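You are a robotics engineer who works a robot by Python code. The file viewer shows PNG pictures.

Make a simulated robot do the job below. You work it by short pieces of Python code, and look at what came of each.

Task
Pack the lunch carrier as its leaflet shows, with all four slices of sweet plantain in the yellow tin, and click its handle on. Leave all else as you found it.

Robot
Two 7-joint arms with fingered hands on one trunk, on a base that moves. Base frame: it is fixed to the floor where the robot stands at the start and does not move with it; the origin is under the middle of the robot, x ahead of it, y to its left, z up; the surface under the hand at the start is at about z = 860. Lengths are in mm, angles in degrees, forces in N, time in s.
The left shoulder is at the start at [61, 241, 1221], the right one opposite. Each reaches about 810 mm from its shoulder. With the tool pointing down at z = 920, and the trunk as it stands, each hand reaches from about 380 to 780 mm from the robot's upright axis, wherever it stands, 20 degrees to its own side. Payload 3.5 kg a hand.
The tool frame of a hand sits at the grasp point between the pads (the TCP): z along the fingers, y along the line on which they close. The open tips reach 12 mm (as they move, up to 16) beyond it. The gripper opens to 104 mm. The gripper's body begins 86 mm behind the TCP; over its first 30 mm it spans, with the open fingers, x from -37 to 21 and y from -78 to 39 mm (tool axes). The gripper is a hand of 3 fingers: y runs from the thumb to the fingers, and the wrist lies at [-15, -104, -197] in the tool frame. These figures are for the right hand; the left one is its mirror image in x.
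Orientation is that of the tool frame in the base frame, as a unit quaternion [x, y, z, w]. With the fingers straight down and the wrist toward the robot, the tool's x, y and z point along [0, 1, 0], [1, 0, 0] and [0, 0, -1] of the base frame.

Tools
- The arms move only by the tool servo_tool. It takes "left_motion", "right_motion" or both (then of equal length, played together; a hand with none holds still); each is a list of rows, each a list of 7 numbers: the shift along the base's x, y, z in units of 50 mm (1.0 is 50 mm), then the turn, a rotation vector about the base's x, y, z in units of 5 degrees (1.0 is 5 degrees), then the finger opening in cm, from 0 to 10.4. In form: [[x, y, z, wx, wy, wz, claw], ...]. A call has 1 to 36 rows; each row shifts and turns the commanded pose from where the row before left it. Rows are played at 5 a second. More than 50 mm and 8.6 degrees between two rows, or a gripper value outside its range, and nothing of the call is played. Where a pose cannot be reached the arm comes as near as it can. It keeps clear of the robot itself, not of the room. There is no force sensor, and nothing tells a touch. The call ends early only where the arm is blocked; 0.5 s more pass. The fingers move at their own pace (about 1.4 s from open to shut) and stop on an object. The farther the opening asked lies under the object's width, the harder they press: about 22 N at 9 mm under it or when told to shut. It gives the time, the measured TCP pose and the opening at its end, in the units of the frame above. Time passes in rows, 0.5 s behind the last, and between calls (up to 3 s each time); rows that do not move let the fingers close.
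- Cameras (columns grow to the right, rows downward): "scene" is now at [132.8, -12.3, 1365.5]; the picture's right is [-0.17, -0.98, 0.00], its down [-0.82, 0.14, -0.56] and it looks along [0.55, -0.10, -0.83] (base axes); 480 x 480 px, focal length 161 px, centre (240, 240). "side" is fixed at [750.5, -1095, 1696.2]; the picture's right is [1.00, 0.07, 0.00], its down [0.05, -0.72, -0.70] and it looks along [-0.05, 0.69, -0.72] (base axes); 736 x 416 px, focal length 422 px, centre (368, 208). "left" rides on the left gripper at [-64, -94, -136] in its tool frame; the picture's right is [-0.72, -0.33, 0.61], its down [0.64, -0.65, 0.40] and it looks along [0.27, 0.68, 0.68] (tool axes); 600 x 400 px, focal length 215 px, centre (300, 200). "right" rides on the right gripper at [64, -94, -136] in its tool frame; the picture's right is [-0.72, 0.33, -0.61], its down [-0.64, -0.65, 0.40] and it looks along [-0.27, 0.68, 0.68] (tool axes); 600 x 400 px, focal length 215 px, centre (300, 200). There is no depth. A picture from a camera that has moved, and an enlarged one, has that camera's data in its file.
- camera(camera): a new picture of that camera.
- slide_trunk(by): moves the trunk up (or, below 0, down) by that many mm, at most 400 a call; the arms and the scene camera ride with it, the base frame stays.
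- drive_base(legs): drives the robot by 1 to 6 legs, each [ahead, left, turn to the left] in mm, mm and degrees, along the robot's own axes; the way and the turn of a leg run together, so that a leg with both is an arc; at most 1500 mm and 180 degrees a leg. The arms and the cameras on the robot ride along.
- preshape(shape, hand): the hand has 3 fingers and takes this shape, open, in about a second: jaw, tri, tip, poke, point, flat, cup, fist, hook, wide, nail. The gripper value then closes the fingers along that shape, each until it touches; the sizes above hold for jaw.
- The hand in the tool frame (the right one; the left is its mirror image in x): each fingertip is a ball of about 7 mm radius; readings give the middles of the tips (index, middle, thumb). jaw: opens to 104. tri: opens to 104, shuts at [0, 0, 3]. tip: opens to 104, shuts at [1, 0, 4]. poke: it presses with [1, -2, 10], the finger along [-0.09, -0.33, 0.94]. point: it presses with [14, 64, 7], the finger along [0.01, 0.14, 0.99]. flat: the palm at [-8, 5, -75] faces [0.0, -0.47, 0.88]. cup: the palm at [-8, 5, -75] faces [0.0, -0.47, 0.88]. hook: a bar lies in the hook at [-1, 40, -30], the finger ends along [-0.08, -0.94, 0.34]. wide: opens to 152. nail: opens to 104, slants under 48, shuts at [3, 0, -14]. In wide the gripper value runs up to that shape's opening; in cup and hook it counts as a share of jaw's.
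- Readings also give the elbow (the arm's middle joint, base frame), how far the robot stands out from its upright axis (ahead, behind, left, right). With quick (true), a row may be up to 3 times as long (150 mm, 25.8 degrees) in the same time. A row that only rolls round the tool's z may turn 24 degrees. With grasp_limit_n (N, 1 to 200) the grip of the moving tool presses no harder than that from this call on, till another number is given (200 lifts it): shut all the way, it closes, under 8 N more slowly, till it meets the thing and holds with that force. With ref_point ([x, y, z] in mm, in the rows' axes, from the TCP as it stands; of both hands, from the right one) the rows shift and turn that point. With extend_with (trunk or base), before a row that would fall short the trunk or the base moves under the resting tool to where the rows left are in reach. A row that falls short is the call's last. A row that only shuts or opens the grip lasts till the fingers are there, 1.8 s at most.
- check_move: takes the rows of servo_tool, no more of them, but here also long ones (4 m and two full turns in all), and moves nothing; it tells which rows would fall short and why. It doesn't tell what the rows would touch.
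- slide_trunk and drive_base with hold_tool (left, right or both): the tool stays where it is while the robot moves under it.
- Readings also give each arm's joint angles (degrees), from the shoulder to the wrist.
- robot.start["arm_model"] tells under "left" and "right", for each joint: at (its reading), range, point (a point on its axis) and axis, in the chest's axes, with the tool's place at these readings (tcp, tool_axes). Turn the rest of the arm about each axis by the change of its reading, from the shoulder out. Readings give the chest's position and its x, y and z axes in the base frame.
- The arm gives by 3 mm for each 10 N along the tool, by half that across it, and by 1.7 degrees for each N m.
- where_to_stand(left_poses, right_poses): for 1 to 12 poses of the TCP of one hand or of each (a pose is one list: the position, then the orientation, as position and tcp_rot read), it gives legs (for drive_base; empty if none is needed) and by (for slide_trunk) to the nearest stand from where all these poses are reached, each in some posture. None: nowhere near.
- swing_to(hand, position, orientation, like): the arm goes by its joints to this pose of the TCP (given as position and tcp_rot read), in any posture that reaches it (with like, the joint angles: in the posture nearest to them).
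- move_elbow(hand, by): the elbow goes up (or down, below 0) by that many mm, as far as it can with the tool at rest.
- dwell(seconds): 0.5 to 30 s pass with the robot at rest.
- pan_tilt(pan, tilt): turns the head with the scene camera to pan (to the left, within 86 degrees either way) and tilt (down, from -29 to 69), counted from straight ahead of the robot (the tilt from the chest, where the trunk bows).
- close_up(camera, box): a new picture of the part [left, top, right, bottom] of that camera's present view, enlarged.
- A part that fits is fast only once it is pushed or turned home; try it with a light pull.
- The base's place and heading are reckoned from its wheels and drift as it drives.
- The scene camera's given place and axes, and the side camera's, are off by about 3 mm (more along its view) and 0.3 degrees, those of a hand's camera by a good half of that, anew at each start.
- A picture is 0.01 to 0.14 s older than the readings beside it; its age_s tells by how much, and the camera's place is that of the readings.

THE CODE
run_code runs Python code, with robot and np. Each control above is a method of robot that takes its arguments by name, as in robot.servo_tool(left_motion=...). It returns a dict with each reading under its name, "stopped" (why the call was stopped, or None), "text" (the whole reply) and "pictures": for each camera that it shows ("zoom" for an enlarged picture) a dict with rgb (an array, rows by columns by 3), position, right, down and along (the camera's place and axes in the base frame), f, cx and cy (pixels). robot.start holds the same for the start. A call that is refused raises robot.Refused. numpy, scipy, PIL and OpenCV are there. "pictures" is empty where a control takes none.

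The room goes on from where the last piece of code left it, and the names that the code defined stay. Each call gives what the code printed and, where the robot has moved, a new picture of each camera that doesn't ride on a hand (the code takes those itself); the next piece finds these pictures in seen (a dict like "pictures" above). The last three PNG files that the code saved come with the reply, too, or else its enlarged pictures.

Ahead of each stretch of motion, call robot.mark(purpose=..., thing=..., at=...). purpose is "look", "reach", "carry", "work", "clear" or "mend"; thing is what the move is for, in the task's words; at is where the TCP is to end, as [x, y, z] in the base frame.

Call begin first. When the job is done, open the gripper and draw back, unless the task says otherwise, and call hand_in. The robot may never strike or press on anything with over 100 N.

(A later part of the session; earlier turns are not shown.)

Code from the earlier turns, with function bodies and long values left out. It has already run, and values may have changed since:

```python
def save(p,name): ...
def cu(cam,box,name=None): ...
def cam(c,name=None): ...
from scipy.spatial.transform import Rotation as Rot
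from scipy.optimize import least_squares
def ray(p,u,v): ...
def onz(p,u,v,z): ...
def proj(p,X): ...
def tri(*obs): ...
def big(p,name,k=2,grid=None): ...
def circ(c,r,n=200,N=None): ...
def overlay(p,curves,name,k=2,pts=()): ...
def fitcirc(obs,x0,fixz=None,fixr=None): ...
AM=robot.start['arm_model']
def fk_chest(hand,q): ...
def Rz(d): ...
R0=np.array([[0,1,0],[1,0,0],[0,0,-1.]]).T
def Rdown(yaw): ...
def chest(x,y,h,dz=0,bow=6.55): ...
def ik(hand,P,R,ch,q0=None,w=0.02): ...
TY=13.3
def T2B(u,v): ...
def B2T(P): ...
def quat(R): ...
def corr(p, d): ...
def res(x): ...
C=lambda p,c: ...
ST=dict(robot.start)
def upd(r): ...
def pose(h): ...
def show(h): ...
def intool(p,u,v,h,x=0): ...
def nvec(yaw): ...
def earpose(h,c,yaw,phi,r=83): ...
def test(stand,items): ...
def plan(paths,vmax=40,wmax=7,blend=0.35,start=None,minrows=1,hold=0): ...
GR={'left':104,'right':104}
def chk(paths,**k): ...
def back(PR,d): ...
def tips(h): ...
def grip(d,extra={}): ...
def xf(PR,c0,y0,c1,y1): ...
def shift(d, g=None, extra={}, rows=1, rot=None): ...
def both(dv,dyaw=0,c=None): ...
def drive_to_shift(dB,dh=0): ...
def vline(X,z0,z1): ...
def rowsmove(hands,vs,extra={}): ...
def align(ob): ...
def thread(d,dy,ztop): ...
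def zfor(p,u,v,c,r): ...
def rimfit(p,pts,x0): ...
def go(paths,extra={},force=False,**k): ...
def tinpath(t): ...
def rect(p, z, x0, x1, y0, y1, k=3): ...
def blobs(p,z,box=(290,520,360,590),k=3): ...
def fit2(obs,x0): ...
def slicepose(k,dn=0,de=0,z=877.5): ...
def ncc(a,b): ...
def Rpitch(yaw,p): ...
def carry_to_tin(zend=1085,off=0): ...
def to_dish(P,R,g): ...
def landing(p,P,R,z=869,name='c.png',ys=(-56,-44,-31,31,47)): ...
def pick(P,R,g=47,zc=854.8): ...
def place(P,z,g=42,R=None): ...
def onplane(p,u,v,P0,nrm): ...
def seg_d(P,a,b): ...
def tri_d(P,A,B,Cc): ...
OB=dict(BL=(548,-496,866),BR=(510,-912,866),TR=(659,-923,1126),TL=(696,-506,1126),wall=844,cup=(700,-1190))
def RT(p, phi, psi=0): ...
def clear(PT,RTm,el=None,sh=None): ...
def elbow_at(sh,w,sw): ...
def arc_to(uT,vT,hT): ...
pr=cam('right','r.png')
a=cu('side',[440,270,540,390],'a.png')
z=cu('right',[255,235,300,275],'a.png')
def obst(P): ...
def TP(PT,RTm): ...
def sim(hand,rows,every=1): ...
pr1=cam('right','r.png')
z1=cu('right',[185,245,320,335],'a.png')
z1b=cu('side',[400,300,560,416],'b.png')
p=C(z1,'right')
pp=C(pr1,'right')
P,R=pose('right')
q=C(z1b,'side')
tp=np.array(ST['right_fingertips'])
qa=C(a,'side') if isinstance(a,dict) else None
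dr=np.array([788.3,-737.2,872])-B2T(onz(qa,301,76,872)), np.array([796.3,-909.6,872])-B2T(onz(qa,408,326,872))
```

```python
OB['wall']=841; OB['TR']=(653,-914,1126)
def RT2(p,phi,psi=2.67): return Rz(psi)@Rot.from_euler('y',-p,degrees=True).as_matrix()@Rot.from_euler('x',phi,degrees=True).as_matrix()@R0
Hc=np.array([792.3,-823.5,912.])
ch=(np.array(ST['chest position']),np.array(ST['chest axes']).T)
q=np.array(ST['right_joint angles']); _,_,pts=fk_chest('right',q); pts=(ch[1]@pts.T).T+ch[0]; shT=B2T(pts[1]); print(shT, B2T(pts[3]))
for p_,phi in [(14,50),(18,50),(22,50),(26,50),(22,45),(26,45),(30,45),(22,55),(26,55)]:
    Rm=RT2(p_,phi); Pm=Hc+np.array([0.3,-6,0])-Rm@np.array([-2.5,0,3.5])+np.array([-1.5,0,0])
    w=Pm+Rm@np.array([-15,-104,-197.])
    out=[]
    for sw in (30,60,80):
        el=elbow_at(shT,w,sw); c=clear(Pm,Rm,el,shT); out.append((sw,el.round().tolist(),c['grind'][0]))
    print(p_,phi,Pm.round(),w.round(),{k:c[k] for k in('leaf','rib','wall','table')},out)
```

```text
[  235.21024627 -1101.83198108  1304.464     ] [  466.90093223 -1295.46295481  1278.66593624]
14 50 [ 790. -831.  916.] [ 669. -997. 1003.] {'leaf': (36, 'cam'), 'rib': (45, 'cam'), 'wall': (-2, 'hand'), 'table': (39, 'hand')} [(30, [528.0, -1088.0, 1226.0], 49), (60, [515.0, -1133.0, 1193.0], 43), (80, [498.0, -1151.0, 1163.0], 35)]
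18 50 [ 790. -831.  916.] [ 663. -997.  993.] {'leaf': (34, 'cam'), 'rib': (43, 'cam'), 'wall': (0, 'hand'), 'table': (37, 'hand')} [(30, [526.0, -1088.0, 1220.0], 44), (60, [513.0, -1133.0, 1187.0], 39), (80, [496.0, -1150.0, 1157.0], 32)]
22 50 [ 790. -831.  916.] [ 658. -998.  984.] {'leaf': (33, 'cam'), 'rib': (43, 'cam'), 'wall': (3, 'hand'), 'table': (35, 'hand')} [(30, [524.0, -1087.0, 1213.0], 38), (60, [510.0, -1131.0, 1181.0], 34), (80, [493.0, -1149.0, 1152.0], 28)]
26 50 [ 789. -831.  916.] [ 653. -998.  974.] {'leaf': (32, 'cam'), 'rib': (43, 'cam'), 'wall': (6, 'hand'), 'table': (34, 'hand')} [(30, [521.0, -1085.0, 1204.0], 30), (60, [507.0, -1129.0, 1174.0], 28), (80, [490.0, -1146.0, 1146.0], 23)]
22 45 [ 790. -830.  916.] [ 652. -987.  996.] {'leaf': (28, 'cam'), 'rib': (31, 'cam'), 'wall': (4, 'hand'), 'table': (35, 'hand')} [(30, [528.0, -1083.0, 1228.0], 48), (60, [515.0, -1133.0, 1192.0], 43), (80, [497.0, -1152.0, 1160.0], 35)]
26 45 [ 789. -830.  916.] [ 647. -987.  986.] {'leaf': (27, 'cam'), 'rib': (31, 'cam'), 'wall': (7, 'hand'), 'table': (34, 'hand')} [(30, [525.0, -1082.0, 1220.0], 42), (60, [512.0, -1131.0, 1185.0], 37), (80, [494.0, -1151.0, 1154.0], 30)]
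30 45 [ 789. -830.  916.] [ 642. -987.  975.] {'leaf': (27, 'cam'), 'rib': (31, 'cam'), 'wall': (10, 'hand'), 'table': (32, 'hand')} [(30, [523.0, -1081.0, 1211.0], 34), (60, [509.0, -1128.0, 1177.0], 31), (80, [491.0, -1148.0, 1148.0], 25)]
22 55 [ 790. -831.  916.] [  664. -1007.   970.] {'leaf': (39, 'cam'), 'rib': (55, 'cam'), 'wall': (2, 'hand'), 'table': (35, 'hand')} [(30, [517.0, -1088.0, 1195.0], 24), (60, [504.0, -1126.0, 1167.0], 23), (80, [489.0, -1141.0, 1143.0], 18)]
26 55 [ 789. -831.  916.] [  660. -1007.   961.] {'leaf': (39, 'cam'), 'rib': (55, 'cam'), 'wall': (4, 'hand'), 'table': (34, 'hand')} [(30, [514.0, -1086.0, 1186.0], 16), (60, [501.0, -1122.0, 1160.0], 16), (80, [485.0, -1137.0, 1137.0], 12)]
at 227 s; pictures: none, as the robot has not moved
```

```python
Rg=RT2(26,46); Pg=Hc+np.array([0.3,-6,0])-Rg@np.array([-2.5,0,3.5])+np.array([-1.0,0,0]); print(Pg)
W2=Pg-Rg[:,2]*100+np.array([0,0,8]); W3=Pg-Rg[:,2]*38+np.array([6,0,0])
print(W2,W3)
path=[(*TP(W2,Rg),34),(*TP(W3,Rg),34)]
rows=plan({'right':path},vmax=24,wmax=5)['right_motion']
P,R=pose('right')
for r_ in rows:
    P=P+np.array(r_[:3])*50; R=Rot.from_rotvec(np.radians(np.array(r_[3:6])*5)).as_matrix()@R
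    PT=B2T(P); Rm=Rz(-TY)@R; w=PT+Rm@np.array([-15,-104,-197.]); 
    print(PT.round(),[ (sw,{k:v[0] for k,v in clear(PT,Rm,elbow_at(shT,w,sw),shT).items()}) for sw in (60,)], clear(PT,Rm,elbow_at(shT,w,95),shT)['grind'])
print(robot.check_move(**plan({'right':path+[(*TP(Pg,Rg),34)]},vmax=24,wmax=5))['text'])
```

```text
[ 789.78423836 -830.36656852  915.80158765]
[ 762.71640941 -903.6410073   986.23706841] [ 785.49846336 -858.21085525  939.52707034]
[ 737. -935. 1048.] [(60, {'leaf': 64, 'rib': 109, 'wall': 57, 'grind': 88, 'cup': 167, 'table': 173})] (80, 'wrist')
[ 742. -929. 1036.] [(60, {'leaf': 54, 'rib': 106, 'wall': 52, 'grind': 87, 'cup': 157, 'table': 159})] (79, 'fore')
[ 749. -921. 1020.] [(60, {'leaf': 43, 'rib': 102, 'wall': 46, 'grind': 80, 'cup': 146, 'table': 141})] (72, 'fore')
[ 755. -913. 1004.] [(60, {'leaf': 34, 'rib': 98, 'wall': 40, 'grind': 71, 'cup': 136, 'table': 124})] (64, 'fore')
[ 762. -903.  989.] [(60, {'leaf': 26, 'rib': 95, 'wall': 34, 'grind': 66, 'cup': 129, 'table': 107})] (58, 'fore')
[ 769. -891.  973.] [(60, {'leaf': 15, 'rib': 89, 'wall': 27, 'grind': 63, 'cup': 131, 'table': 91})] (51, 'fore')
[ 777. -876.  958.] [(60, {'leaf': 9, 'rib': 79, 'wall': 20, 'grind': 63, 'cup': 138, 'table': 76})] (45, 'fore')
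[ 783. -864.  946.] [(60, {'leaf': 12, 'rib': 67, 'wall': 14, 'grind': 67, 'cup': 145, 'table': 63})] (39, 'fore')
[ 785. -858.  940.] [(60, {'leaf': 15, 'rib': 61, 'wall': 11, 'grind': 66, 'cup': 149, 'table': 57})] (36, 'fore')
every row is in reach
right fingertips at the last pose, as now bent (base frame): [[979.0, -614.0, 930.0], [987.0, -624.0, 919.0], [938.0, -631.0, 904.0]]
at 227 s; pictures: scene, side
```

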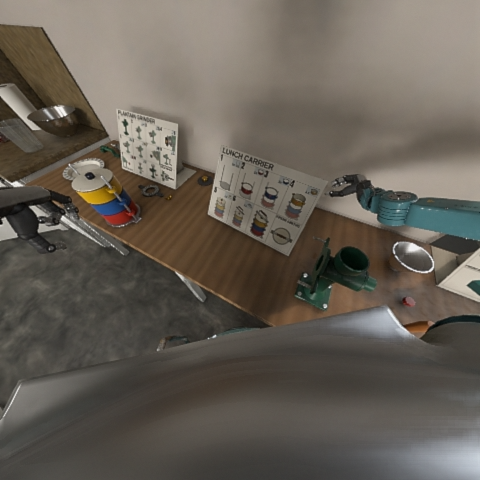

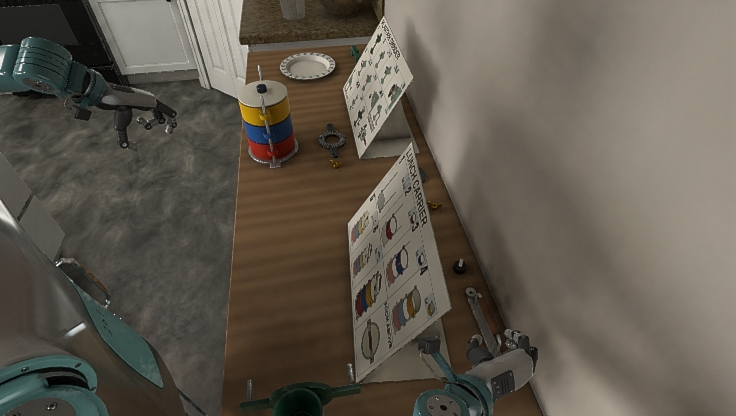

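```python
def evalpath(path,start=None,**k):
    rows=plan({'right':path},start=start,**k)['right_motion']
    P,R=pose('right') if start is None else start['right'][:2]
    for r_ in rows:
        P=P+np.array(r_[:3])*50; R=Rot.from_rotvec(np.radians(np.array(r_[3:6])*5)).as_matrix()@R
        PT=B2T(P); Rm=Rz(-TY)@R; w=PT+Rm@np.array([-15,-104,-197.]); 
        print(PT.round(),{k_:v[0] for k_,v in clear(PT,Rm,elbow_at(shT,w,60),shT).items()}, clear(PT,Rm,elbow_at(shT,w,95),shT)['grind'])
W2=np.array([774,-918,972.]); W3=np.array([788,-868,935.])
path=[(*TP(W2,Rg),34),(*TP(W3,Rg),34)]
evalpath(path+[(*TP(Pg,Rg),34)],vmax=20,wmax=5)
```

```text
[ 738. -936. 1048.] {'leaf': 65, 'rib': 111, 'wall': 56, 'grind': 89, 'cup': 166, 'table': 172} (81, 'wrist')
[ 744. -933. 1034.] {'leaf': 56, 'rib': 110, 'wall': 50, 'grind': 90, 'cup': 153, 'table': 157} (81, 'fore')
[ 752. -929. 1017.] {'leaf': 48, 'rib': 110, 'wall': 42, 'grind': 86, 'cup': 138, 'table': 139} (74, 'fore')
[ 760. -925. 1000.] {'leaf': 43, 'rib': 110, 'wall': 34, 'grind': 80, 'cup': 125, 'table': 121} (67, 'fore')
[ 768. -920.  984.] {'leaf': 41, 'rib': 110, 'wall': 27, 'grind': 79, 'cup': 114, 'table': 103} (62, 'fore')
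[ 775. -912.  969.] {'leaf': 37, 'rib': 106, 'wall': 22, 'grind': 78, 'cup': 111, 'table': 87} (55, 'fore')
[ 780. -898.  957.] {'leaf': 29, 'rib': 99, 'wall': 17, 'grind': 76, 'cup': 118, 'table': 75} (49, 'fore')
[ 784. -883.  946.] {'leaf': 23, 'rib': 86, 'wall': 13, 'grind': 74, 'cup': 128, 'table': 64} (42, 'fore')
[ 787. -868.  935.] {'leaf': 22, 'rib': 71, 'wall': 9, 'grind': 68, 'cup': 139, 'table': 53} (36, 'fore')
[ 789. -851.  926.] {'leaf': 24, 'rib': 54, 'wall': 8, 'grind': 54, 'cup': 152, 'table': 44} (28, 'fore')
[ 789. -837.  919.] {'leaf': 27, 'rib': 40, 'wall': 7, 'grind': 42, 'cup': 160, 'table': 37} (23, 'upper')
[ 790. -830.  916.] {'leaf': 28, 'rib': 33, 'wall': 7, 'grind': 35, 'cup': 165, 'table': 34} (19, 'upper')
at 227 s; pictures: none, as the robot has not moved
```

```python
r=go({'right':path},vmax=24,wmax=5)
print('el',B2T(ST['right_elbow']).round(),ST['right_joint angles'],ST['chest position'])
pr2=cam('right','r.png'); z2=cu('right',[160,170,400,330],'a.png'); z2b=cu('side',[400,270,560,416],'b.png')
```

```text
err right [0.8 1.  0.9] 0.2 | right [ 967.3 -662.4  935.9] yaw 16.2 z [ 0.092  0.777 -0.623] grip 34.7 q [24.4, 43.6, -30.4, 66.9, -77.6, -4.8, 170.4] elbow [701.5, -1055.7, 1100.3] t 230.0
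el [  440. -1189.  1100.] [24.4, 43.6, -30.4, 66.9, -77.6, -4.8, 170.4] [279.8, -887.1, 1305.5]
at 230 s; pictures: scene, side, r.png, a.png, b.png
```

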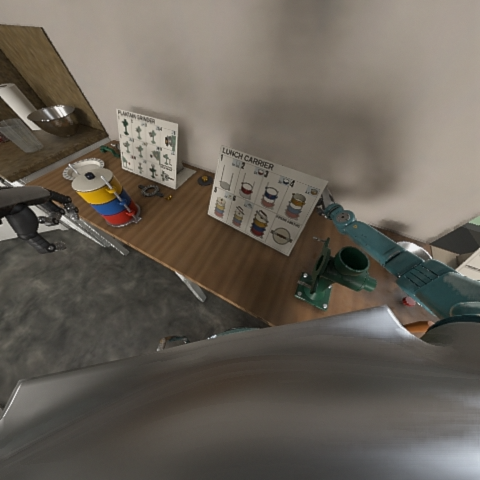

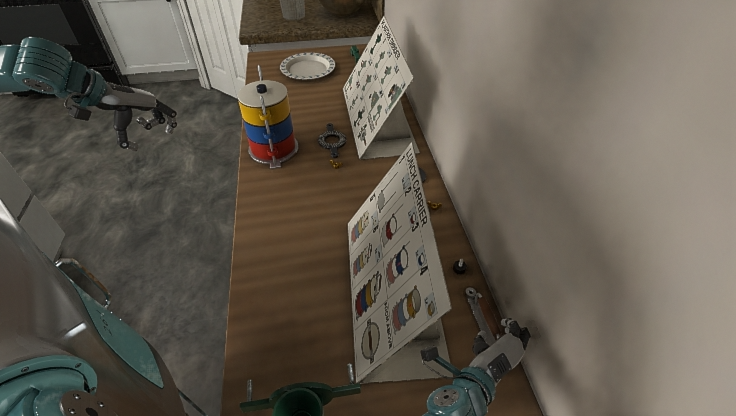

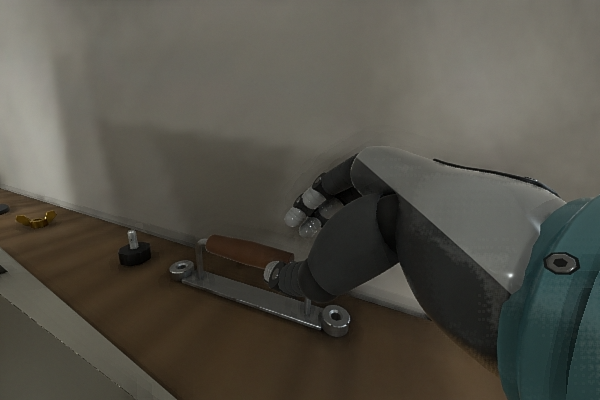

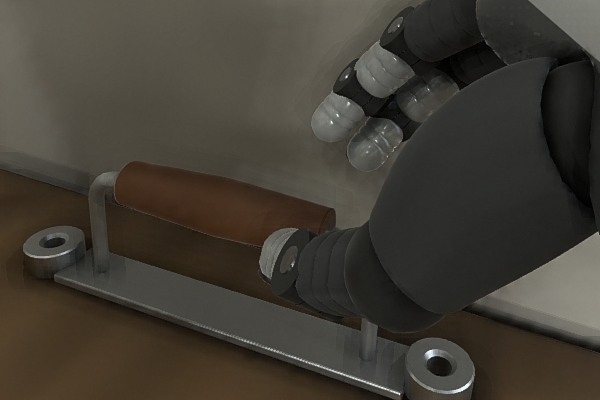

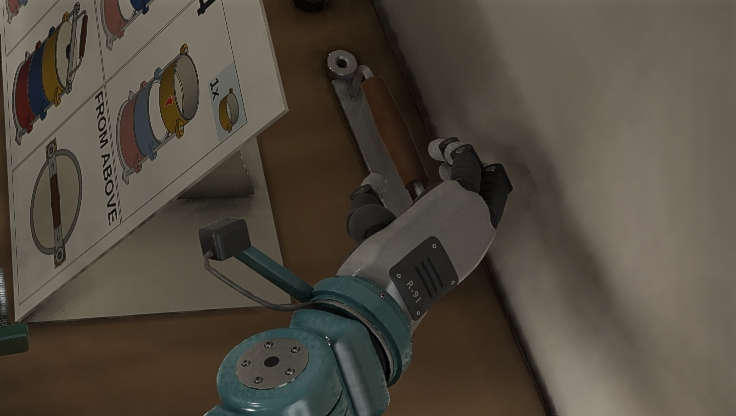

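```python
P,R=pose('right'); PT=B2T(P); Rm=Rz(-TY)@R
print(clear(PT,Rm,B2T(ST['right_elbow']),shT))
def ik_el(hand,P,R,ch,q0,elz):
    c,Rc=ch; Pc=Rc.T@(np.array(P)-c); Rr=Rc.T@R
    def res(q):
        p,Rt,pts=fk_chest(hand,q); el=Rc@pts[3]+c
        return np.r_[p-Pc,Rot.from_matrix(Rt@Rr.T).as_rotvec()*300,(el[2]-elz)*0.3,(q-q0)*0.002]
    s=least_squares(res,q0,max_nfev=100)
    p,Rt,pts=fk_chest(hand,s.x)
    return s.x,np.linalg.norm(s.fun[:7]),(Rc@pts.T).T+c
ch=(np.array(ST['chest position']),np.array(ST['chest axes']).T)
for nm,(P_,R_) in [('now',(P,R)),('grasp',TP(Pg,Rg))]:
    q=np.array(ST['right_joint angles'],float)
    for elz in range(1100,1250,15):
        q,e,pts=ik_el('right',P_,R_,ch,q,elz); el=B2T(pts[3])
        print(nm,elz,q.round(),round(e,1),el.round(),clear(B2T(P_),Rz(-TY)@R_,el,shT)['grind'])
zs=cu('scene',[290,190,480,340],'a.png')
p2=C(z2,'right')
print('rings',B2T(onz(p2,52,242,872)).round(1),B2T(onz(p2,440,362,872)).round(1))
print(B2T(tri((p2,52,242),(p,68,219))[0]),B2T(tri((p2,440,362),(p,515,250))[0]))
print('grip ends',B2T(tri((p2,118,182),(p,126,158))[0]))
```

```text
{'leaf': (23, 'cam'), 'rib': (71, 'cam'), 'wall': (7, 'hand'), 'grind': (2, 'fore'), 'cup': (127, 'fore'), 'table': (54, 'hand')}
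now 1100 [ 25.  44. -31.  67. -78.  -5. 171.] 0.0 [  441. -1189.  1100.] (3, 'fore')
now 1115 [ 28.  47. -40.  67. -79. -10. 179.] 0.0 [  453. -1194.  1115.] (17, 'fore')
now 1130 [ 33.  50. -51.  67. -77. -14. 184.] 0.0 [  464. -1196.  1130.] (31, 'fore')
now 1145 [ 38.  53. -62.  67. -74. -18. 188.] 0.0 [  475. -1196.  1145.] (43, 'fore')
now 1160 [ 45.  54. -73.  67. -71. -23. 191.] 0.0 [  486. -1193.  1160.] (53, 'fore')
now 1175 [ 52.  55. -86.  67. -68. -27. 195.] 0.0 [  496. -1187.  1175.] (64, 'fore')
now 1190 [ 60.  55. -99.  67. -65. -31. 199.] 0.0 [  505. -1179.  1190.] (66, 'upper')
now 1205 [  67.   53. -113.   67.  -61.  -36.  203.] 0.0 [  514. -1167.  1205.] (68, 'upper')
now 1220 [  75.   51. -127.   67.  -57.  -41.  208.] 0.0 [  522. -1152.  1220.] (69, 'upper')
now 1235 [  81.   46. -142.   67.  -51.  -46.  214.] 0.0 [  529. -1129.  1235.] (69, 'upper')
grasp 1100 [ 32.  39. -41.  58. -89. -10. 184.] 0.0 [  453. -1153.  1100.] (-14, 'upper')
grasp 1115 [ 37.  43. -53.  58. -82. -14. 186.] 0.0 [  466. -1156.  1115.] (4, 'upper')
grasp 1130 [ 42.  45. -65.  58. -77. -19. 189.] 0.0 [  477. -1156.  1130.] (20, 'upper')
grasp 1145 [ 48.  46. -77.  58. -72. -24. 193.] 0.0 [  488. -1153.  1145.] (27, 'upper')
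grasp 1160 [ 54.  47. -90.  58. -67. -28. 196.] 0.0 [  498. -1147.  1160.] (31, 'upper')
grasp 1175 [  61.   46. -104.   58.  -62.  -33.  201.] 0.0 [  507. -1137.  1175.] (34, 'upper')
grasp 1190 [  68.   44. -118.   58.  -57.  -37.  205.] 0.0 [  515. -1124.  1190.] (37, 'upper')
grasp 1205 [  74.   41. -133.   58.  -51.  -42.  211.] 0.0 [  521. -1105.  1205.] (39, 'upper')
grasp 1220 [  80.   35. -152.   58.  -42.  -48.  219.] 0.0 [  525. -1075.  1220.] (39, 'upper')
grasp 1235 [  84.   23. -176.   59.  -28.  -56.  232.] 1.6 [  519. -1025.  1230.] (36, 'fore')
rings [ 788.4 -737.6  872. ] [ 798.1 -909.9  872. ]
[ 788.60795461 -736.98584378  871.6       ] [ 793.91898084 -910.56318389  875.9       ]
grip ends [ 789.60844931 -777.09169136  911.3       ]
at 230 s; pictures: a.png
```

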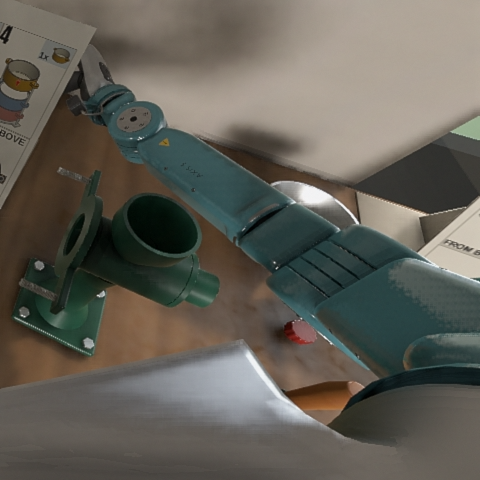

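```python
pl=cam('left','l.png')
zh=cu('scene',[305,225,385,305],'a.png')
s=C(zh,'scene'); print(B2T(s['position']))
```

```text
[ 143.61760278 -882.01903135 1445.36490323]
at 230 s; pictures: l.png, a.png
```

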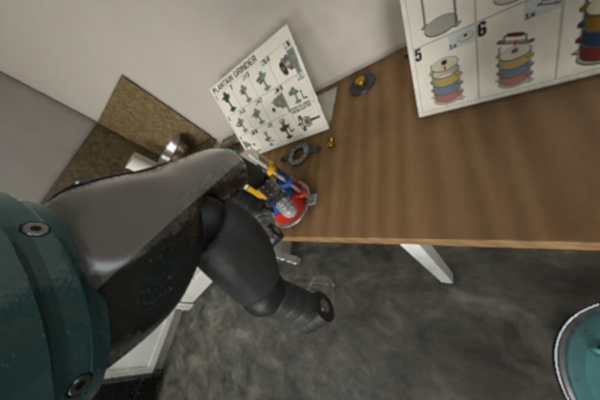

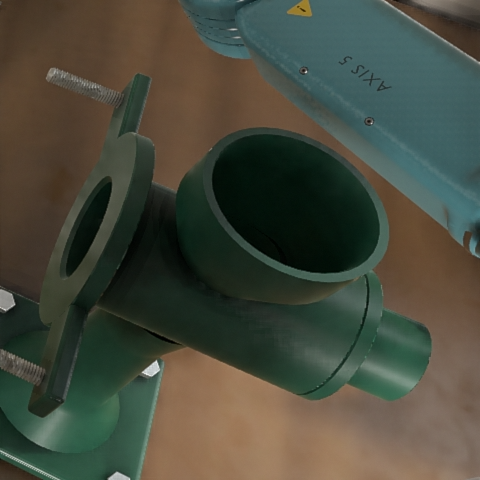

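```python
rim=[(203,172),(222,140),(265,128),(330,148),(375,195),(388,240),(365,272),(320,281),(260,258),(215,210)]
def circ(Pts):
    A=np.c_[2*Pts[:,:2],np.ones(len(Pts))]; b=(Pts[:,:2]**2).sum(1); x=np.linalg.lstsq(A,b,rcond=None)[0]; return x[:2].round(1),round(np.sqrt(x[2]+x[0]**2+x[1]**2),1)
for zz in (1095,1110,1120,1130): print(zz,circ(np.array([B2T(onz(s,*uv,zz)) for uv in rim])))
for nm,uv in [('flange',(88,225)),('nose',(405,358)),('stud far',(50,75)),('yoke far',(140,85)),('yoke near',(50,405)),('body end',(350,338))]: print(nm,B2T(onz(s,*uv,1041)).round())
# forearm radius from silhouettes
q=np.array(ST['right_joint angles']); _,_,pts=fk_chest('right',q); pts=(ch[1]@pts.T).T+ch[0]
sz=C(zs,'scene')
def raydist(pic,uv,A,B):
    o,d=ray(pic,*uv); e=(B-A)/np.linalg.norm(B-A); n=np.cross(d,e); n/=np.linalg.norm(n); return round(float((o-A)@n),1)
print('fore',[raydist(sz,uv,pts[3],pts[5]) for uv in [(160,178),(200,215),(240,245),(270,270),(200,145),(285,193)]])
print('upper',[raydist(sz,uv,pts[1],pts[3]) for uv in [(275,290),(320,335),(365,372),(400,235),(460,278)]])
print([B2T(x).round() for x in pts])
```

```text
1095 (array([  434.5, -1033.6]), np.float64(34.3))
1110 (array([  422. , -1027.1]), np.float64(32.8))
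1120 (array([  413.7, -1022.8]), np.float64(31.8))
1130 (array([  405.4, -1018.5]), np.float64(30.8))
flange [ 421. -976. 1041.]
nose [  422. -1108.  1041.]
stud far [ 496. -939. 1041.]
yoke far [ 511. -980. 1041.]
yoke near [ 331. -983. 1041.]
body end [  421. -1087.  1041.]
fore [-29.0, -32.7, -30.5, -30.9, 28.0, 33.4]
upper [-45.7, -44.2, -40.3, 55.7, 39.2]
[array([  193., -1050.,  1304.]), array([  235., -1102.,  1304.]), array([  293., -1136.,  1243.]), array([  441., -1190.,  1100.]), array([  514., -1151.,  1057.]), array([  647., -1027.,  1003.]), array([ 689., -993.,  990.])]
at 230 s; pictures: none, as the robot has not moved
```

```python
def cyl_d(Pts,c,ax,r,h):
    ax=np.array(ax,float); d=Pts-np.array(c,float); a=d@ax; rr=np.linalg.norm(d-np.outer(a,ax),axis=1)
    da=np.maximum(np.abs(a)-h,0); dr=np.maximum(rr-r,0); return np.hypot(da,dr)
def grind_d(Pts):
    return np.min([cyl_d(Pts,(421.5,-1027,1080),(0,0,1),34,31),cyl_d(Pts,(421,-1035,1041),(0,1,0),33,55),cyl_d(Pts,(421,-1098,1041),(0,1,0),19,14),cyl_d(Pts,(421,-978,1041),(0,1,0),52,7),seg_d(Pts,(335,-980,1041),(507,-980,1041))-12,seg_d(Pts,(496,-980,1041),(496,-939,1041))-5,cyl_d(Pts,(421,-1020,950),(0,0,1),30,90)],0)
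def armclear(pts):
    sh,el,w=B2T(pts[1]),B2T(pts[3]),B2T(pts[5])
    up=np.array([sh+(el-sh)*t for t in np.linspace(0.2,1,12)]); fo=np.array([el+(w-el)*t for t in np.linspace(0,1,14)])
    return round((grind_d(up)-50).min()),round((grind_d(fo)-38).min())
print('now',armclear(pts))
for nm,Rm,dv in [('p26',RT2(26,46),0),('p26 dv-12',RT2(26,46),-12),('p18',RT2(18,46),0),('p26 roll-10',RT2(26,46)@Rz(-10),0),('p26 roll+10',RT2(26,46)@Rz(10),0)]:
    P_,R_=TP(Pg+np.array([0,dv,0]),Rm)
    q=np.array(ST['right_joint angles'],float)
    q,e,pp_=ik_el('right',P_,R_,ch,q,1130)
    for elz in (1130,1115,1100,1090,1080,1070,1060):
        q,e,pp_=ik_el('right',P_,R_,ch,q,elz); print(nm,elz,q.round(),round(e,1),B2T(pp_[3]).round(),armclear(pp_))
```

```text
now (39, 32)
p26 1130 [ 42.  45. -65.  58. -77. -19. 189.] 0.0 [  477. -1156.  1130.] (47, 44)
p26 1115 [ 37.  43. -53.  58. -82. -14. 186.] 0.0 [  466. -1156.  1115.] (31, 32)
p26 1100 [ 32.  39. -41.  58. -89. -10. 184.] 0.0 [  453. -1153.  1100.] (13, 18)
p26 1090 [ 30.  37. -34.  58. -95.  -6. 185.] 0.0 [  444. -1149.  1090.] (1, 7)
p26 1080 [  28.   34.  -26.   58. -115.   -2.  198.] 0.0 [  435. -1143.  1080.] (-12, -7)
p26 1070 [  26.   30.  -18.   58. -243.   -2.  319.] 0.0 [  425. -1135.  1070.] (-25, -22)
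p26 1060 [  25.   26.   -9.   58. -267.   -7.  335.] 0.0 [  413. -1122.  1060.] (-40, -38)
p26 dv-12 1130 [ 40.  46. -63.  59. -79. -19. 191.] 0.0 [  475. -1166.  1130.] (50, 47)
p26 dv-12 1115 [ 35.  44. -51.  59. -85. -14. 189.] 0.0 [  463. -1166.  1115.] (35, 35)
p26 dv-12 1100 [ 31.  41. -40.  59. -92.  -9. 188.] 0.0 [  451. -1162.  1100.] (19, 22)
p26 dv-12 1090 [  28.   38.  -32.   59. -101.   -6.  191.] 0.0 [  442. -1158.  1090.] (8, 10)
p26 dv-12 1080 [  26.   35.  -25.   59. -131.   -2.  215.] 0.0 [  433. -1152.  1080.] (-4, -2)
p26 dv-12 1070 [  25.   32.  -17.   59. -240.   -3.  317.] 0.0 [  423. -1144.  1070.] (-17, -15)
p26 dv-12 1060 [  23.   27.   -8.   59. -264.   -7.  333.] 0.0 [  412. -1131.  1060.] (-30, -29)
p18 1130 [ 41.  45. -57.  60. -54.  -9. 167.] 0.0 [  476. -1160.  1130.] (48, 49)
p18 1115 [ 36.  42. -46.  60. -36.  -6. 141.] 0.0 [  465. -1158.  1115.] (31, 35)
p18 1100 [ 32.  39. -35.  60.  12.  -5.  85.] 0.0 [  453. -1153.  1100.] (13, 20)
p18 1090 [ 30.  36. -28.  60.  40.  -6.  50.] 0.0 [  445. -1147.  1090.] (0, 8)
p18 1080 [ 28.  33. -20.  60.  54.  -9.  30.] 0.0 [  435. -1140.  1080.] (-14, -7)
p18 1070 [ 27.  29. -12.  60.  59. -13.  18.] 0.0 [  426. -1129.  1070.] (-30, -23)
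p18 1060 [ 26.  24.  -3.  60.  60. -17.   7.] 0.0 [  414. -1113.  1060.] (-48, -38)
p26 roll-10 1130 [  43.   44.  -67.   52. -104.  -22.  209.] 0.0 [  479. -1149.  1130.] (44, 45)
p26 roll-10 1115 [  38.   42.  -54.   52. -118.  -18.  214.] 0.0 [  467. -1150.  1115.] (28, 31)
p26 roll-10 1100 [  33.   38.  -41.   52. -139.  -14.  226.] 0.0 [  455. -1147.  1100.] (10, 17)
p26 roll-10 1090 [  31.   36.  -32.   52. -160.  -12.  240.] 0.0 [  446. -1142.  1090.] (-3, 5)
p26 roll-10 1080 [  29.   33.  -23.   52. -187.  -11.  260.] 0.0 [  436. -1135.  1080.] (-17, -9)
p26 roll-10 1070 [  27.   29.  -14.   52. -215.  -13.  279.] 0.0 [  426. -1125.  1070.] (-33, -25)
p26 roll-10 1060 [  26.   23.   -2.   52. -240.  -17.  294.] 0.0 [  414. -1109.  1060.] (-49, -38)
p26 roll+10 1130 [ 41.  45. -62.  63. -48. -20. 167.] 0.0 [  476. -1159.  1130.] (48, 43)
p26 roll+10 1115 [ 36.  43. -51.  63. -45. -17. 157.] 0.0 [  465. -1159.  1115.] (32, 31)
p26 roll+10 1100 [ 32.  40. -41.  63. -39. -13. 143.] 0.0 [  452. -1156.  1100.] (15, 17)
p26 roll+10 1090 [ 29.  37. -34.  63. -32. -11. 130.] 0.0 [  444. -1152.  1090.] (3, 8)
p26 roll+10 1080 [ 27.  34. -27.  63. -20. -10. 112.] 0.0 [  434. -1146.  1080.] (-9, -6)
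p26 roll+10 1070 [ 26.  31. -19.  63.  -2.  -9.  87.] 0.0 [  424. -1138.  1070.] (-22, -20)
p26 roll+10 1060 [ 24.  27. -11.  63.  20. -10.  59.] 0.0 [  413. -1126.  1060.] (-36, -35)
at 230 s; pictures: none, as the robot has not moved
```

```python
res_=[]
q0=np.array(ST['right_joint angles'],float)
for p_ in (18,21,24,27):
  for phi in (42,46,50):
    for ro in (0,5,10):
      for dv in (-6,):
        Rm=RT2(p_,phi)@Rz(ro); Pm=Hc+np.array([0.3,-6+dv,0])-Rm@np.array([-2.5,0,3.5])+np.array([-1.5,0,0])
        P_,R_=TP(Pm,Rm); q,e,pp_=ik_el('right',P_,R_,ch,q0,1122)
        c=clear(Pm,Rm); ya=Rm[:,1]@np.array([-0.047,0.999,0])
        print(p_,phi,ro,q.round(),armclear(pp_),'wall',c['wall'][0],'leaf',c['leaf'][0],'rib',c['rib'][0],'skew',round(np.degrees(np.arcsin(ya)),1))
```

```text
18 42 0 [ 37.  44. -49.  63. -17. -11. 122.] (42, 43) wall 2 leaf 27 rib 29 skew -0.0
18 42 5 [ 37.  44. -48.  65.  -7. -15. 117.] (42, 42) wall 2 leaf 27 rib 24 skew -3.7
18 42 10 [ 37.  44. -48.  67.  -1. -19. 114.] (41, 42) wall 2 leaf 27 rib 21 skew -7.4
18 46 0 [ 37.  44. -50.  60. -48.  -7. 156.] (41, 43) wall 1 leaf 31 rib 39 skew -0.0
18 46 5 [ 37.  45. -50.  63. -21. -10. 133.] (42, 43) wall 1 leaf 30 rib 35 skew -3.5
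18 46 10 [ 37.  44. -49.  64.  -7. -14. 123.] (42, 43) wall 1 leaf 30 rib 31 skew -7.0
18 50 0 [  38.   44.  -52.   57. -101.   -7.  213.] (40, 43) wall 0 leaf 35 rib 49 skew -0.0
18 50 5 [ 37.  44. -51.  59. -58.  -6. 173.] (41, 43) wall 0 leaf 34 rib 45 skew -3.2
18 50 10 [ 37.  44. -50.  61. -23.  -9. 142.] (42, 43) wall 0 leaf 34 rib 42 skew -6.4
21 42 0 [ 37.  45. -51.  63. -37. -12. 142.] (42, 41) wall 4 leaf 26 rib 29 skew -0.0
21 42 5 [ 37.  45. -51.  65. -23. -16. 132.] (42, 41) wall 4 leaf 25 rib 23 skew -3.7
21 42 10 [ 37.  44. -50.  67. -14. -19. 127.] (41, 40) wall 4 leaf 25 rib 18 skew -7.4
21 46 0 [ 37.  45. -53.  60. -67. -10. 175.] (41, 42) wall 3 leaf 29 rib 39 skew -0.0
21 46 5 [ 37.  45. -52.  62. -42. -12. 154.] (42, 41) wall 3 leaf 28 rib 34 skew -3.5
21 46 10 [ 37.  45. -51.  64. -24. -14. 140.] (42, 41) wall 3 leaf 28 rib 29 skew -7.0
21 50 0 [  38.   44.  -55.   56. -100.  -12.  212.] (40, 42) wall 2 leaf 34 rib 49 skew -0.0
21 50 5 [ 38.  44. -54.  59. -74. -10. 189.] (41, 42) wall 2 leaf 32 rib 44 skew -3.2
21 50 10 [ 37.  45. -52.  61. -46. -11. 165.] (42, 42) wall 2 leaf 32 rib 40 skew -6.4
24 42 0 [ 37.  45. -54.  63. -52. -15. 157.] (42, 40) wall 7 leaf 25 rib 29 skew -0.0
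24 42 5 [ 37.  45. -53.  65. -37. -17. 146.] (42, 39) wall 6 leaf 24 rib 23 skew -3.7
24 42 10 [ 37.  45. -53.  66. -26. -20. 139.] (42, 38) wall 6 leaf 23 rib 18 skew -7.4
24 46 0 [ 38.  45. -55.  60. -77. -14. 184.] (41, 40) wall 6 leaf 29 rib 39 skew -0.0
24 46 5 [ 37.  45. -55.  62. -56. -14. 168.] (42, 40) wall 5 leaf 27 rib 34 skew -3.5
24 46 10 [ 37.  45. -54.  64. -39. -16. 155.] (42, 39) wall 5 leaf 26 rib 29 skew -7.0
24 50 0 [  39.   44.  -58.   55. -100.  -16.  211.] (39, 40) wall 4 leaf 33 rib 49 skew -0.0
24 50 5 [ 38.  44. -56.  58. -82. -14. 196.] (40, 40) wall 4 leaf 31 rib 44 skew -3.2
24 50 10 [ 38.  45. -55.  61. -61. -14. 179.] (41, 40) wall 4 leaf 30 rib 39 skew -6.4
27 42 0 [ 38.  45. -57.  62. -62. -18. 167.] (41, 38) wall 9 leaf 24 rib 29 skew -0.0
27 42 5 [ 38.  45. -56.  64. -48. -20. 157.] (41, 37) wall 9 leaf 23 rib 23 skew -3.7
27 42 10 [ 38.  45. -55.  66. -37. -22. 149.] (41, 37) wall 8 leaf 22 rib 18 skew -7.4
27 46 0 [ 38.  44. -58.  59. -82. -18. 190.] (40, 38) wall 8 leaf 28 rib 40 skew -0.0
27 46 5 [ 38.  45. -57.  61. -66. -18. 177.] (41, 38) wall 7 leaf 26 rib 34 skew -3.5
27 46 10 [ 38.  45. -56.  63. -51. -19. 166.] (41, 37) wall 7 leaf 25 rib 29 skew -7.0
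27 50 0 [ 40.  44. -61.  54. -99. -20. 211.] (38, 38) wall 7 leaf 33 rib 49 skew -0.0
27 50 5 [ 39.  44. -59.  57. -86. -18. 200.] (39, 38) wall 6 leaf 31 rib 44 skew -3.2
27 50 10 [ 38.  45. -58.  60. -70. -17. 188.] (41, 38) wall 5 leaf 29 rib 39 skew -6.4
at 230 s; pictures: none, as the robot has not moved
```

```python
Rg=RT2(24,42); Pg=Hc+np.array([0.3,-11,0])-Rg@np.array([-2.5,0,3.5])+np.array([-1.2,0,0]); print(Pg)
W4=np.array([788.5,-853,925.])
path=[(*TP(W4,Rg),34)]
evalpath(path+[(*TP(Pg,Rg),34)],vmax=8,wmax=2)
r=go({'right':path},vmax=10,wmax=2)
def armnow():
    ch=(np.array(ST['chest position']),np.array(ST['chest axes']).T)
    q=np.array(ST['right_joint angles']); _,_,pts=fk_chest('right',q); pts=(ch[1]@pts.T).T+ch[0]
    print('TCP T',B2T(pose('right')[0]).round(1),'el',B2T(ST['right_elbow']).round(),q,'grinder gap',armclear(pts))
armnow()
```

```text
[ 789.68611327 -835.06454665  915.90434109]
[ 789. -865.  934.] {'leaf': 22, 'rib': 67, 'wall': 7, 'grind': 67, 'cup': 143, 'table': 52} (36, 'fore')
[ 789. -861.  931.] {'leaf': 21, 'rib': 59, 'wall': 7, 'grind': 65, 'cup': 150, 'table': 49} (35, 'fore')
[ 789. -855.  927.] {'leaf': 21, 'rib': 50, 'wall': 8, 'grind': 61, 'cup': 158, 'table': 45} (35, 'fore')
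[ 789. -849.  923.] {'leaf': 22, 'rib': 42, 'wall': 7, 'grind': 57, 'cup': 163, 'table': 42} (33, 'fore')
[ 789. -843.  920.] {'leaf': 23, 'rib': 36, 'wall': 7, 'grind': 53, 'cup': 167, 'table': 38} (31, 'fore')
[ 790. -838.  917.] {'leaf': 24, 'rib': 31, 'wall': 7, 'grind': 48, 'cup': 170, 'table': 36} (30, 'upper')
[ 790. -835.  916.] {'leaf': 25, 'rib': 28, 'wall': 6, 'grind': 46, 'cup': 172, 'table': 34} (28, 'upper')
  err right [ 0.8 -1.5  1. ] 0.2 | right [ 964.4 -650.2  926. ] yaw 15.8 z [ 0.11   0.727 -0.678] grip 34.7 q [35.4, 48.5, -52.7, 67.4, -48.2, -15.2, 154.1] elbow [726.1, -1042.2, 1129.5] t 231.7
TCP T [ 789.  -854.6  926. ] el [  467. -1181.  1129.] [ 35.4  48.5 -52.7  67.4 -48.2 -15.2 154.1] grinder gap (58, 51)
at 232 s; pictures: scene, side
```

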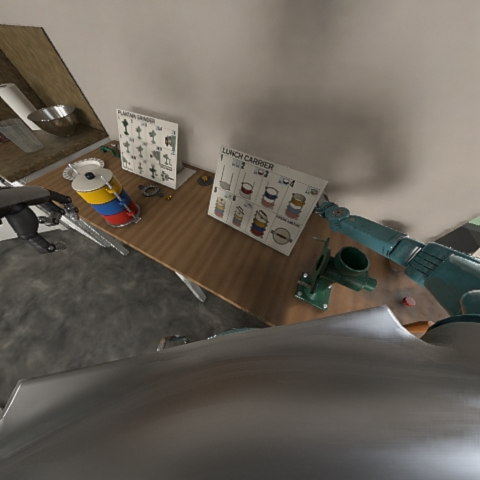

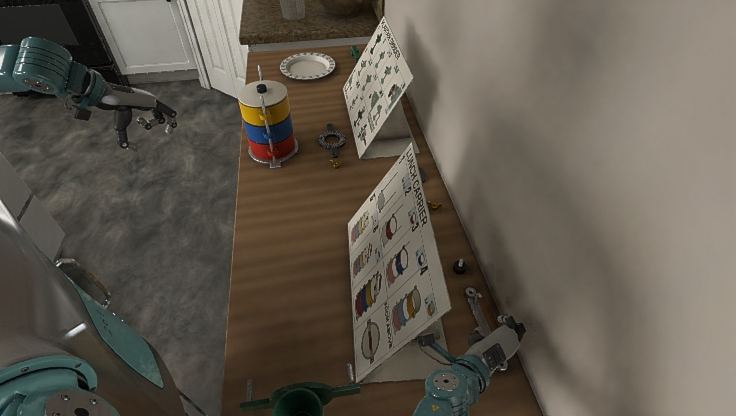

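```python
Pg=Pg+np.array([0,2.5,-0.8])
r=go({'right':[(*TP(Pg,Rg),34)]},vmax=10,wmax=2); armnow()
pr3=cam('right','r.png'); z3=cu('right',[190,160,400,330],'a.png'); z3b=cu('side',[440,275,550,385],'b.png')
```

```text
err right [-0.4  1.2 -1.1] 0.2 | right [ 959.6 -627.4  914. ] yaw 15.8 z [ 0.11   0.727 -0.678] grip 34.7 q [35.2, 42.3, -48.0, 62.1, -49.6, -13.0, 149.7] elbow [715.3, -1021.7, 1113.7] t 233.2
TCP T [ 789.5 -831.3  914. ] el [  461. -1159.  1114.] [ 35.2  42.3 -48.   62.1 -49.6 -13.  149.7] grinder gap (28, 30)
at 233 s; pictures: scene, side, r.png, a.png, b.png
```

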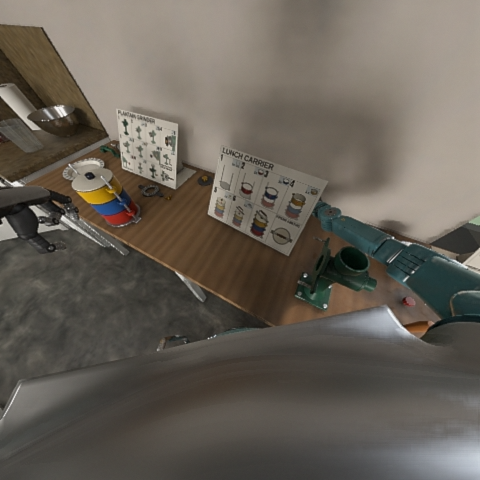

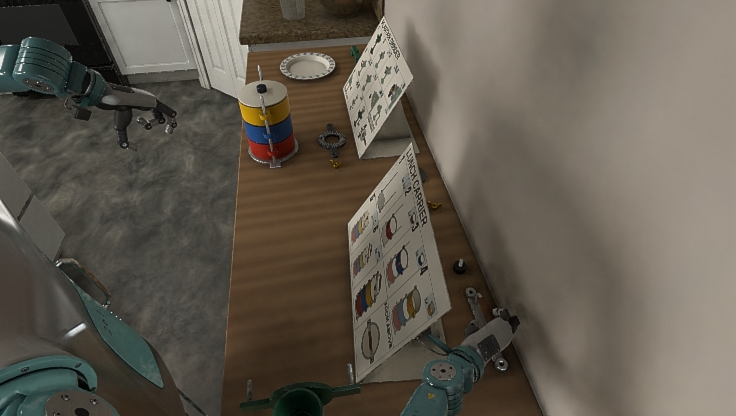

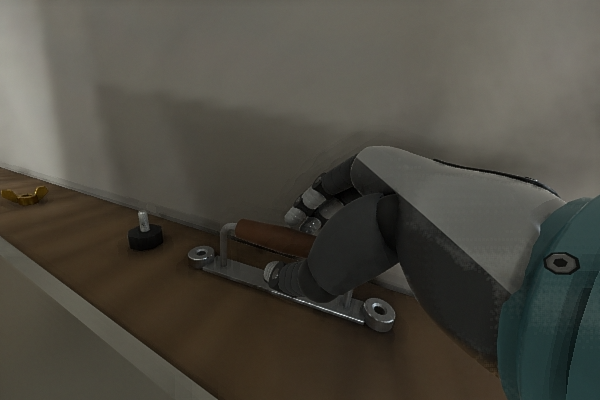

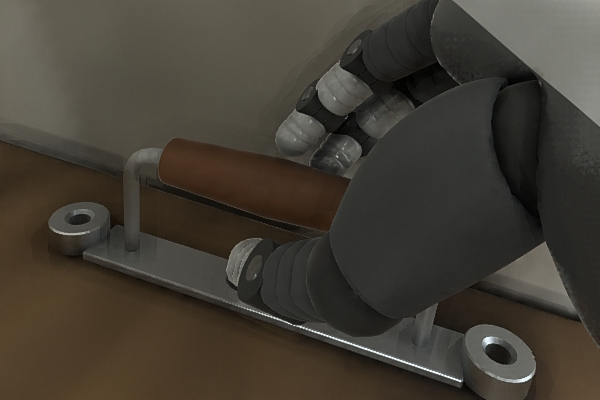

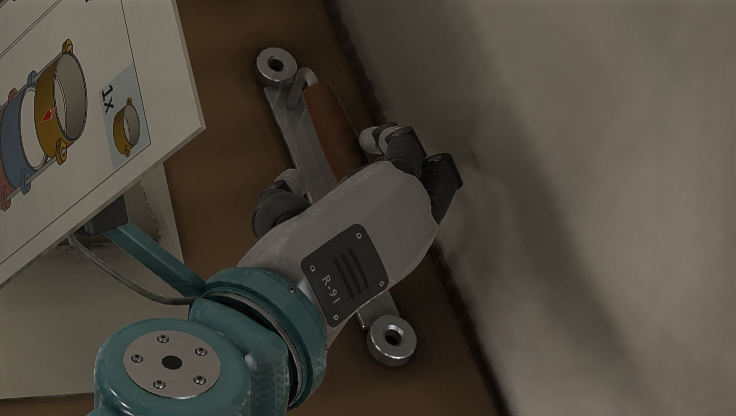

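```python
p3=C(z3,'right'); P,R=pose('right')
L3=onz(p3,79,218,872); R3=onz(p3,499,351,872); print(B2T(L3).round(1),B2T(R3).round(1),np.linalg.norm(L3-R3))
print('tri',B2T(tri((p3,79,218),(p,68,219))[0]),B2T(tri((p3,499,351),(p,515,250))[0]), B2T(tri((p3,499,351),(p2,440,362))[0]))
e=(L3-R3)/np.linalg.norm(L3-R3); n=np.cross(e,[0,0,1])
for uv in [(165,163),(240,182),(285,192),(335,203)]:
    o,d=ray(p3,*uv); t=((L3-o)@n)/(d@n); X=o+t*d; print(B2T(X).round(1),'tool',(R.T@(X-P)).round(1))
for uv in [(286,160),(274,220)]:
    o,d=ray(p3,*uv); t=((L3-o)@n)/(d@n); X=o+t*d; print(B2T(X).round(1))
print([B2T(P+R@np.array(t)).round(1) for t in ST['right_fingertips']])
```

```text
[ 788.5 -737.9  872. ] [ 796.9 -909.9  872. ] 172.18782411558746
tri [ 788.08595121 -737.89000773  872.4       ] [ 795.96976747 -909.71214088  872.8       ] [ 798.05945305 -910.00060956  871.5       ]
[ 790.5 -779.3  909.5] tool [35.   1.2 38.8]
[ 792.1 -810.5  910.1] tool [12.1  1.5 17.6]
[ 792.9 -827.9  910.9] tool [-0.4  2.   5.4]
[ 793.8 -846.3  911.9] tool [-13.6   2.5  -7.6]
[ 792.9 -827.   923.5]
[ 792.8 -824.9  898.2]
[array([ 810.5, -822.3,  924.6]), array([ 817.2, -836.3,  915. ]), array([ 767.3, -829.7,  901.3])]
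at 233 s; pictures: none, as the robot has not moved
```

```python
d=Rz(TY)@np.array([0.8,0,-1.8])
r=upd(robot.servo_tool(right_motion=[[*(d/50).tolist(),0,0,0,3.4],[0,0,0,0,0,0,0]],grasp_limit_n=200)); GR['right']=0; show('right'); print(ST['right_fingertips']); armnow()
pr4=cam('right','r.png'); z4=cu('right',[180,160,410,340],'a.png'); z4b=cu('side',[440,275,550,385],'b.png')
```

```text
right [ 959.  -627.4  912.8] yaw 15.8 z [ 0.105  0.724 -0.681] grip 18.2 q [35.7, 42.3, -48.8, 61.7, -48.6, -12.9, 149.3] elbow [716.8, -1020.0, 1112.1] t 236.0
[[6.0, 19.8, 4.3], [-10.8, 21.5, 2.8], [0.3, -7.4, 2.0]]
TCP T [ 788.9 -831.2  912.8] el [  463. -1158.  1112.] [ 35.7  42.3 -48.8  61.7 -48.6 -12.9 149.3] grinder gap (29, 30)
at 236 s; pictures: scene, side, r.png, a.png, b.png
```

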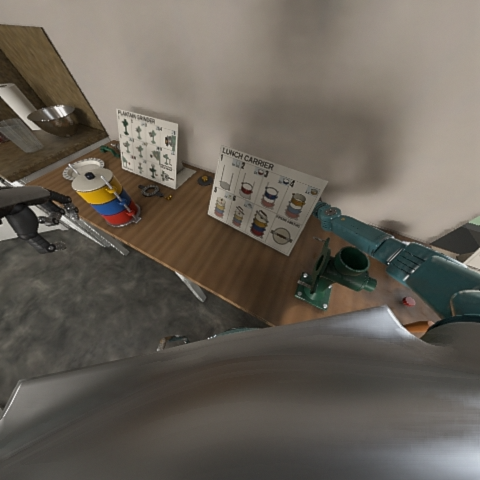

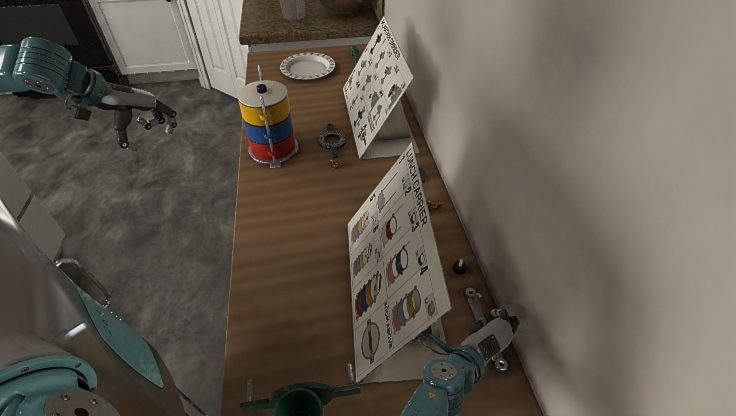

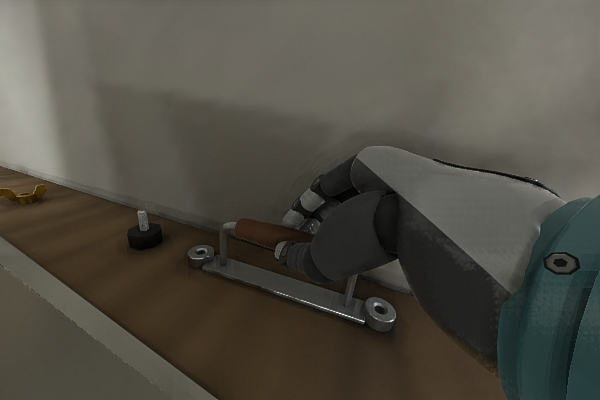

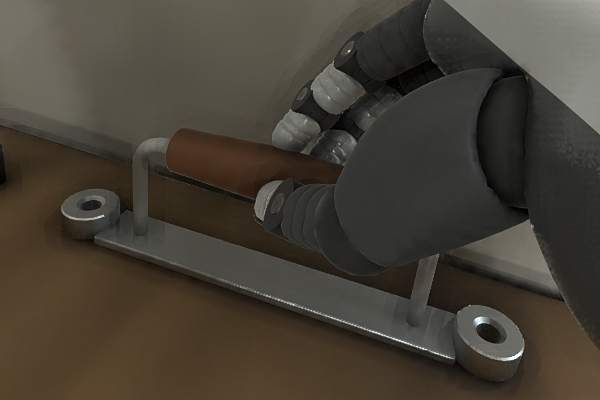

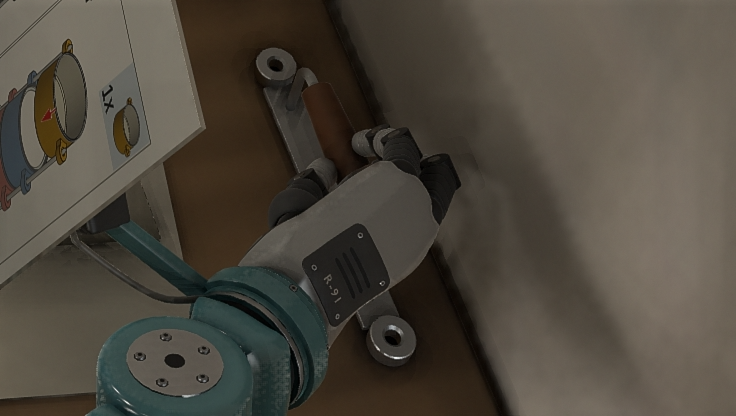

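```python
p4=C(z4,'right'); s4=C(z4b,'side'); P,R=pose('right')
L4=onz(p4,90,204,872); R4=onz(p4,490,330,872); print(B2T(L4).round(1),B2T(R4).round(1))
Ls=onz(s4,276,65,872); Rs=onz(s4,392,337,872); dr=((L4-Ls)+(R4-Rs))/2; print('drift',B2T(L4-Ls).round(1),B2T(R4-Rs).round(1))
s4d=dict(s4); s4d['position']=np.array(s4['position'])+dr
for nm,a_,b_ in [('thumb',(272,203),(321,171)),('index',(290,133),(366,143))]:
    X,e_=tri((p4,*a_),(s4d,*b_)); print(nm,B2T(X).round(1),e_,'tool',(R.T@(X-P)).round(1))
tp=[P+R@np.array(t) for t in ST['right_fingertips']]
z5=cu('right',[255,195,335,280],'a.png')
overlay(C(z5,'right'),[],'a.png',k=1,pts=tp)
z5b=cu('side',[475,300,525,350]); s5=C(z5b,'side'); s5['position']=np.array(s5['position'])+dr
overlay(s5,[],'b.png',k=1,pts=tp)
```

```text
[ 786.9 -739.   872. ] [ 796.3 -909.9  872. ]
drift [-7.2 10.4  0. ] [-2.8 10.8  0. ]
thumb [ 776.5 -829.8  909.9] [0.2, 0.2] tool [  3.  -12.5  -0.4]
index [ 800.7 -825.   924.9] [0.5, 0.5] tool [ 8.4 15.8 -0.9]
at 236 s; pictures: a.png, b.png
```

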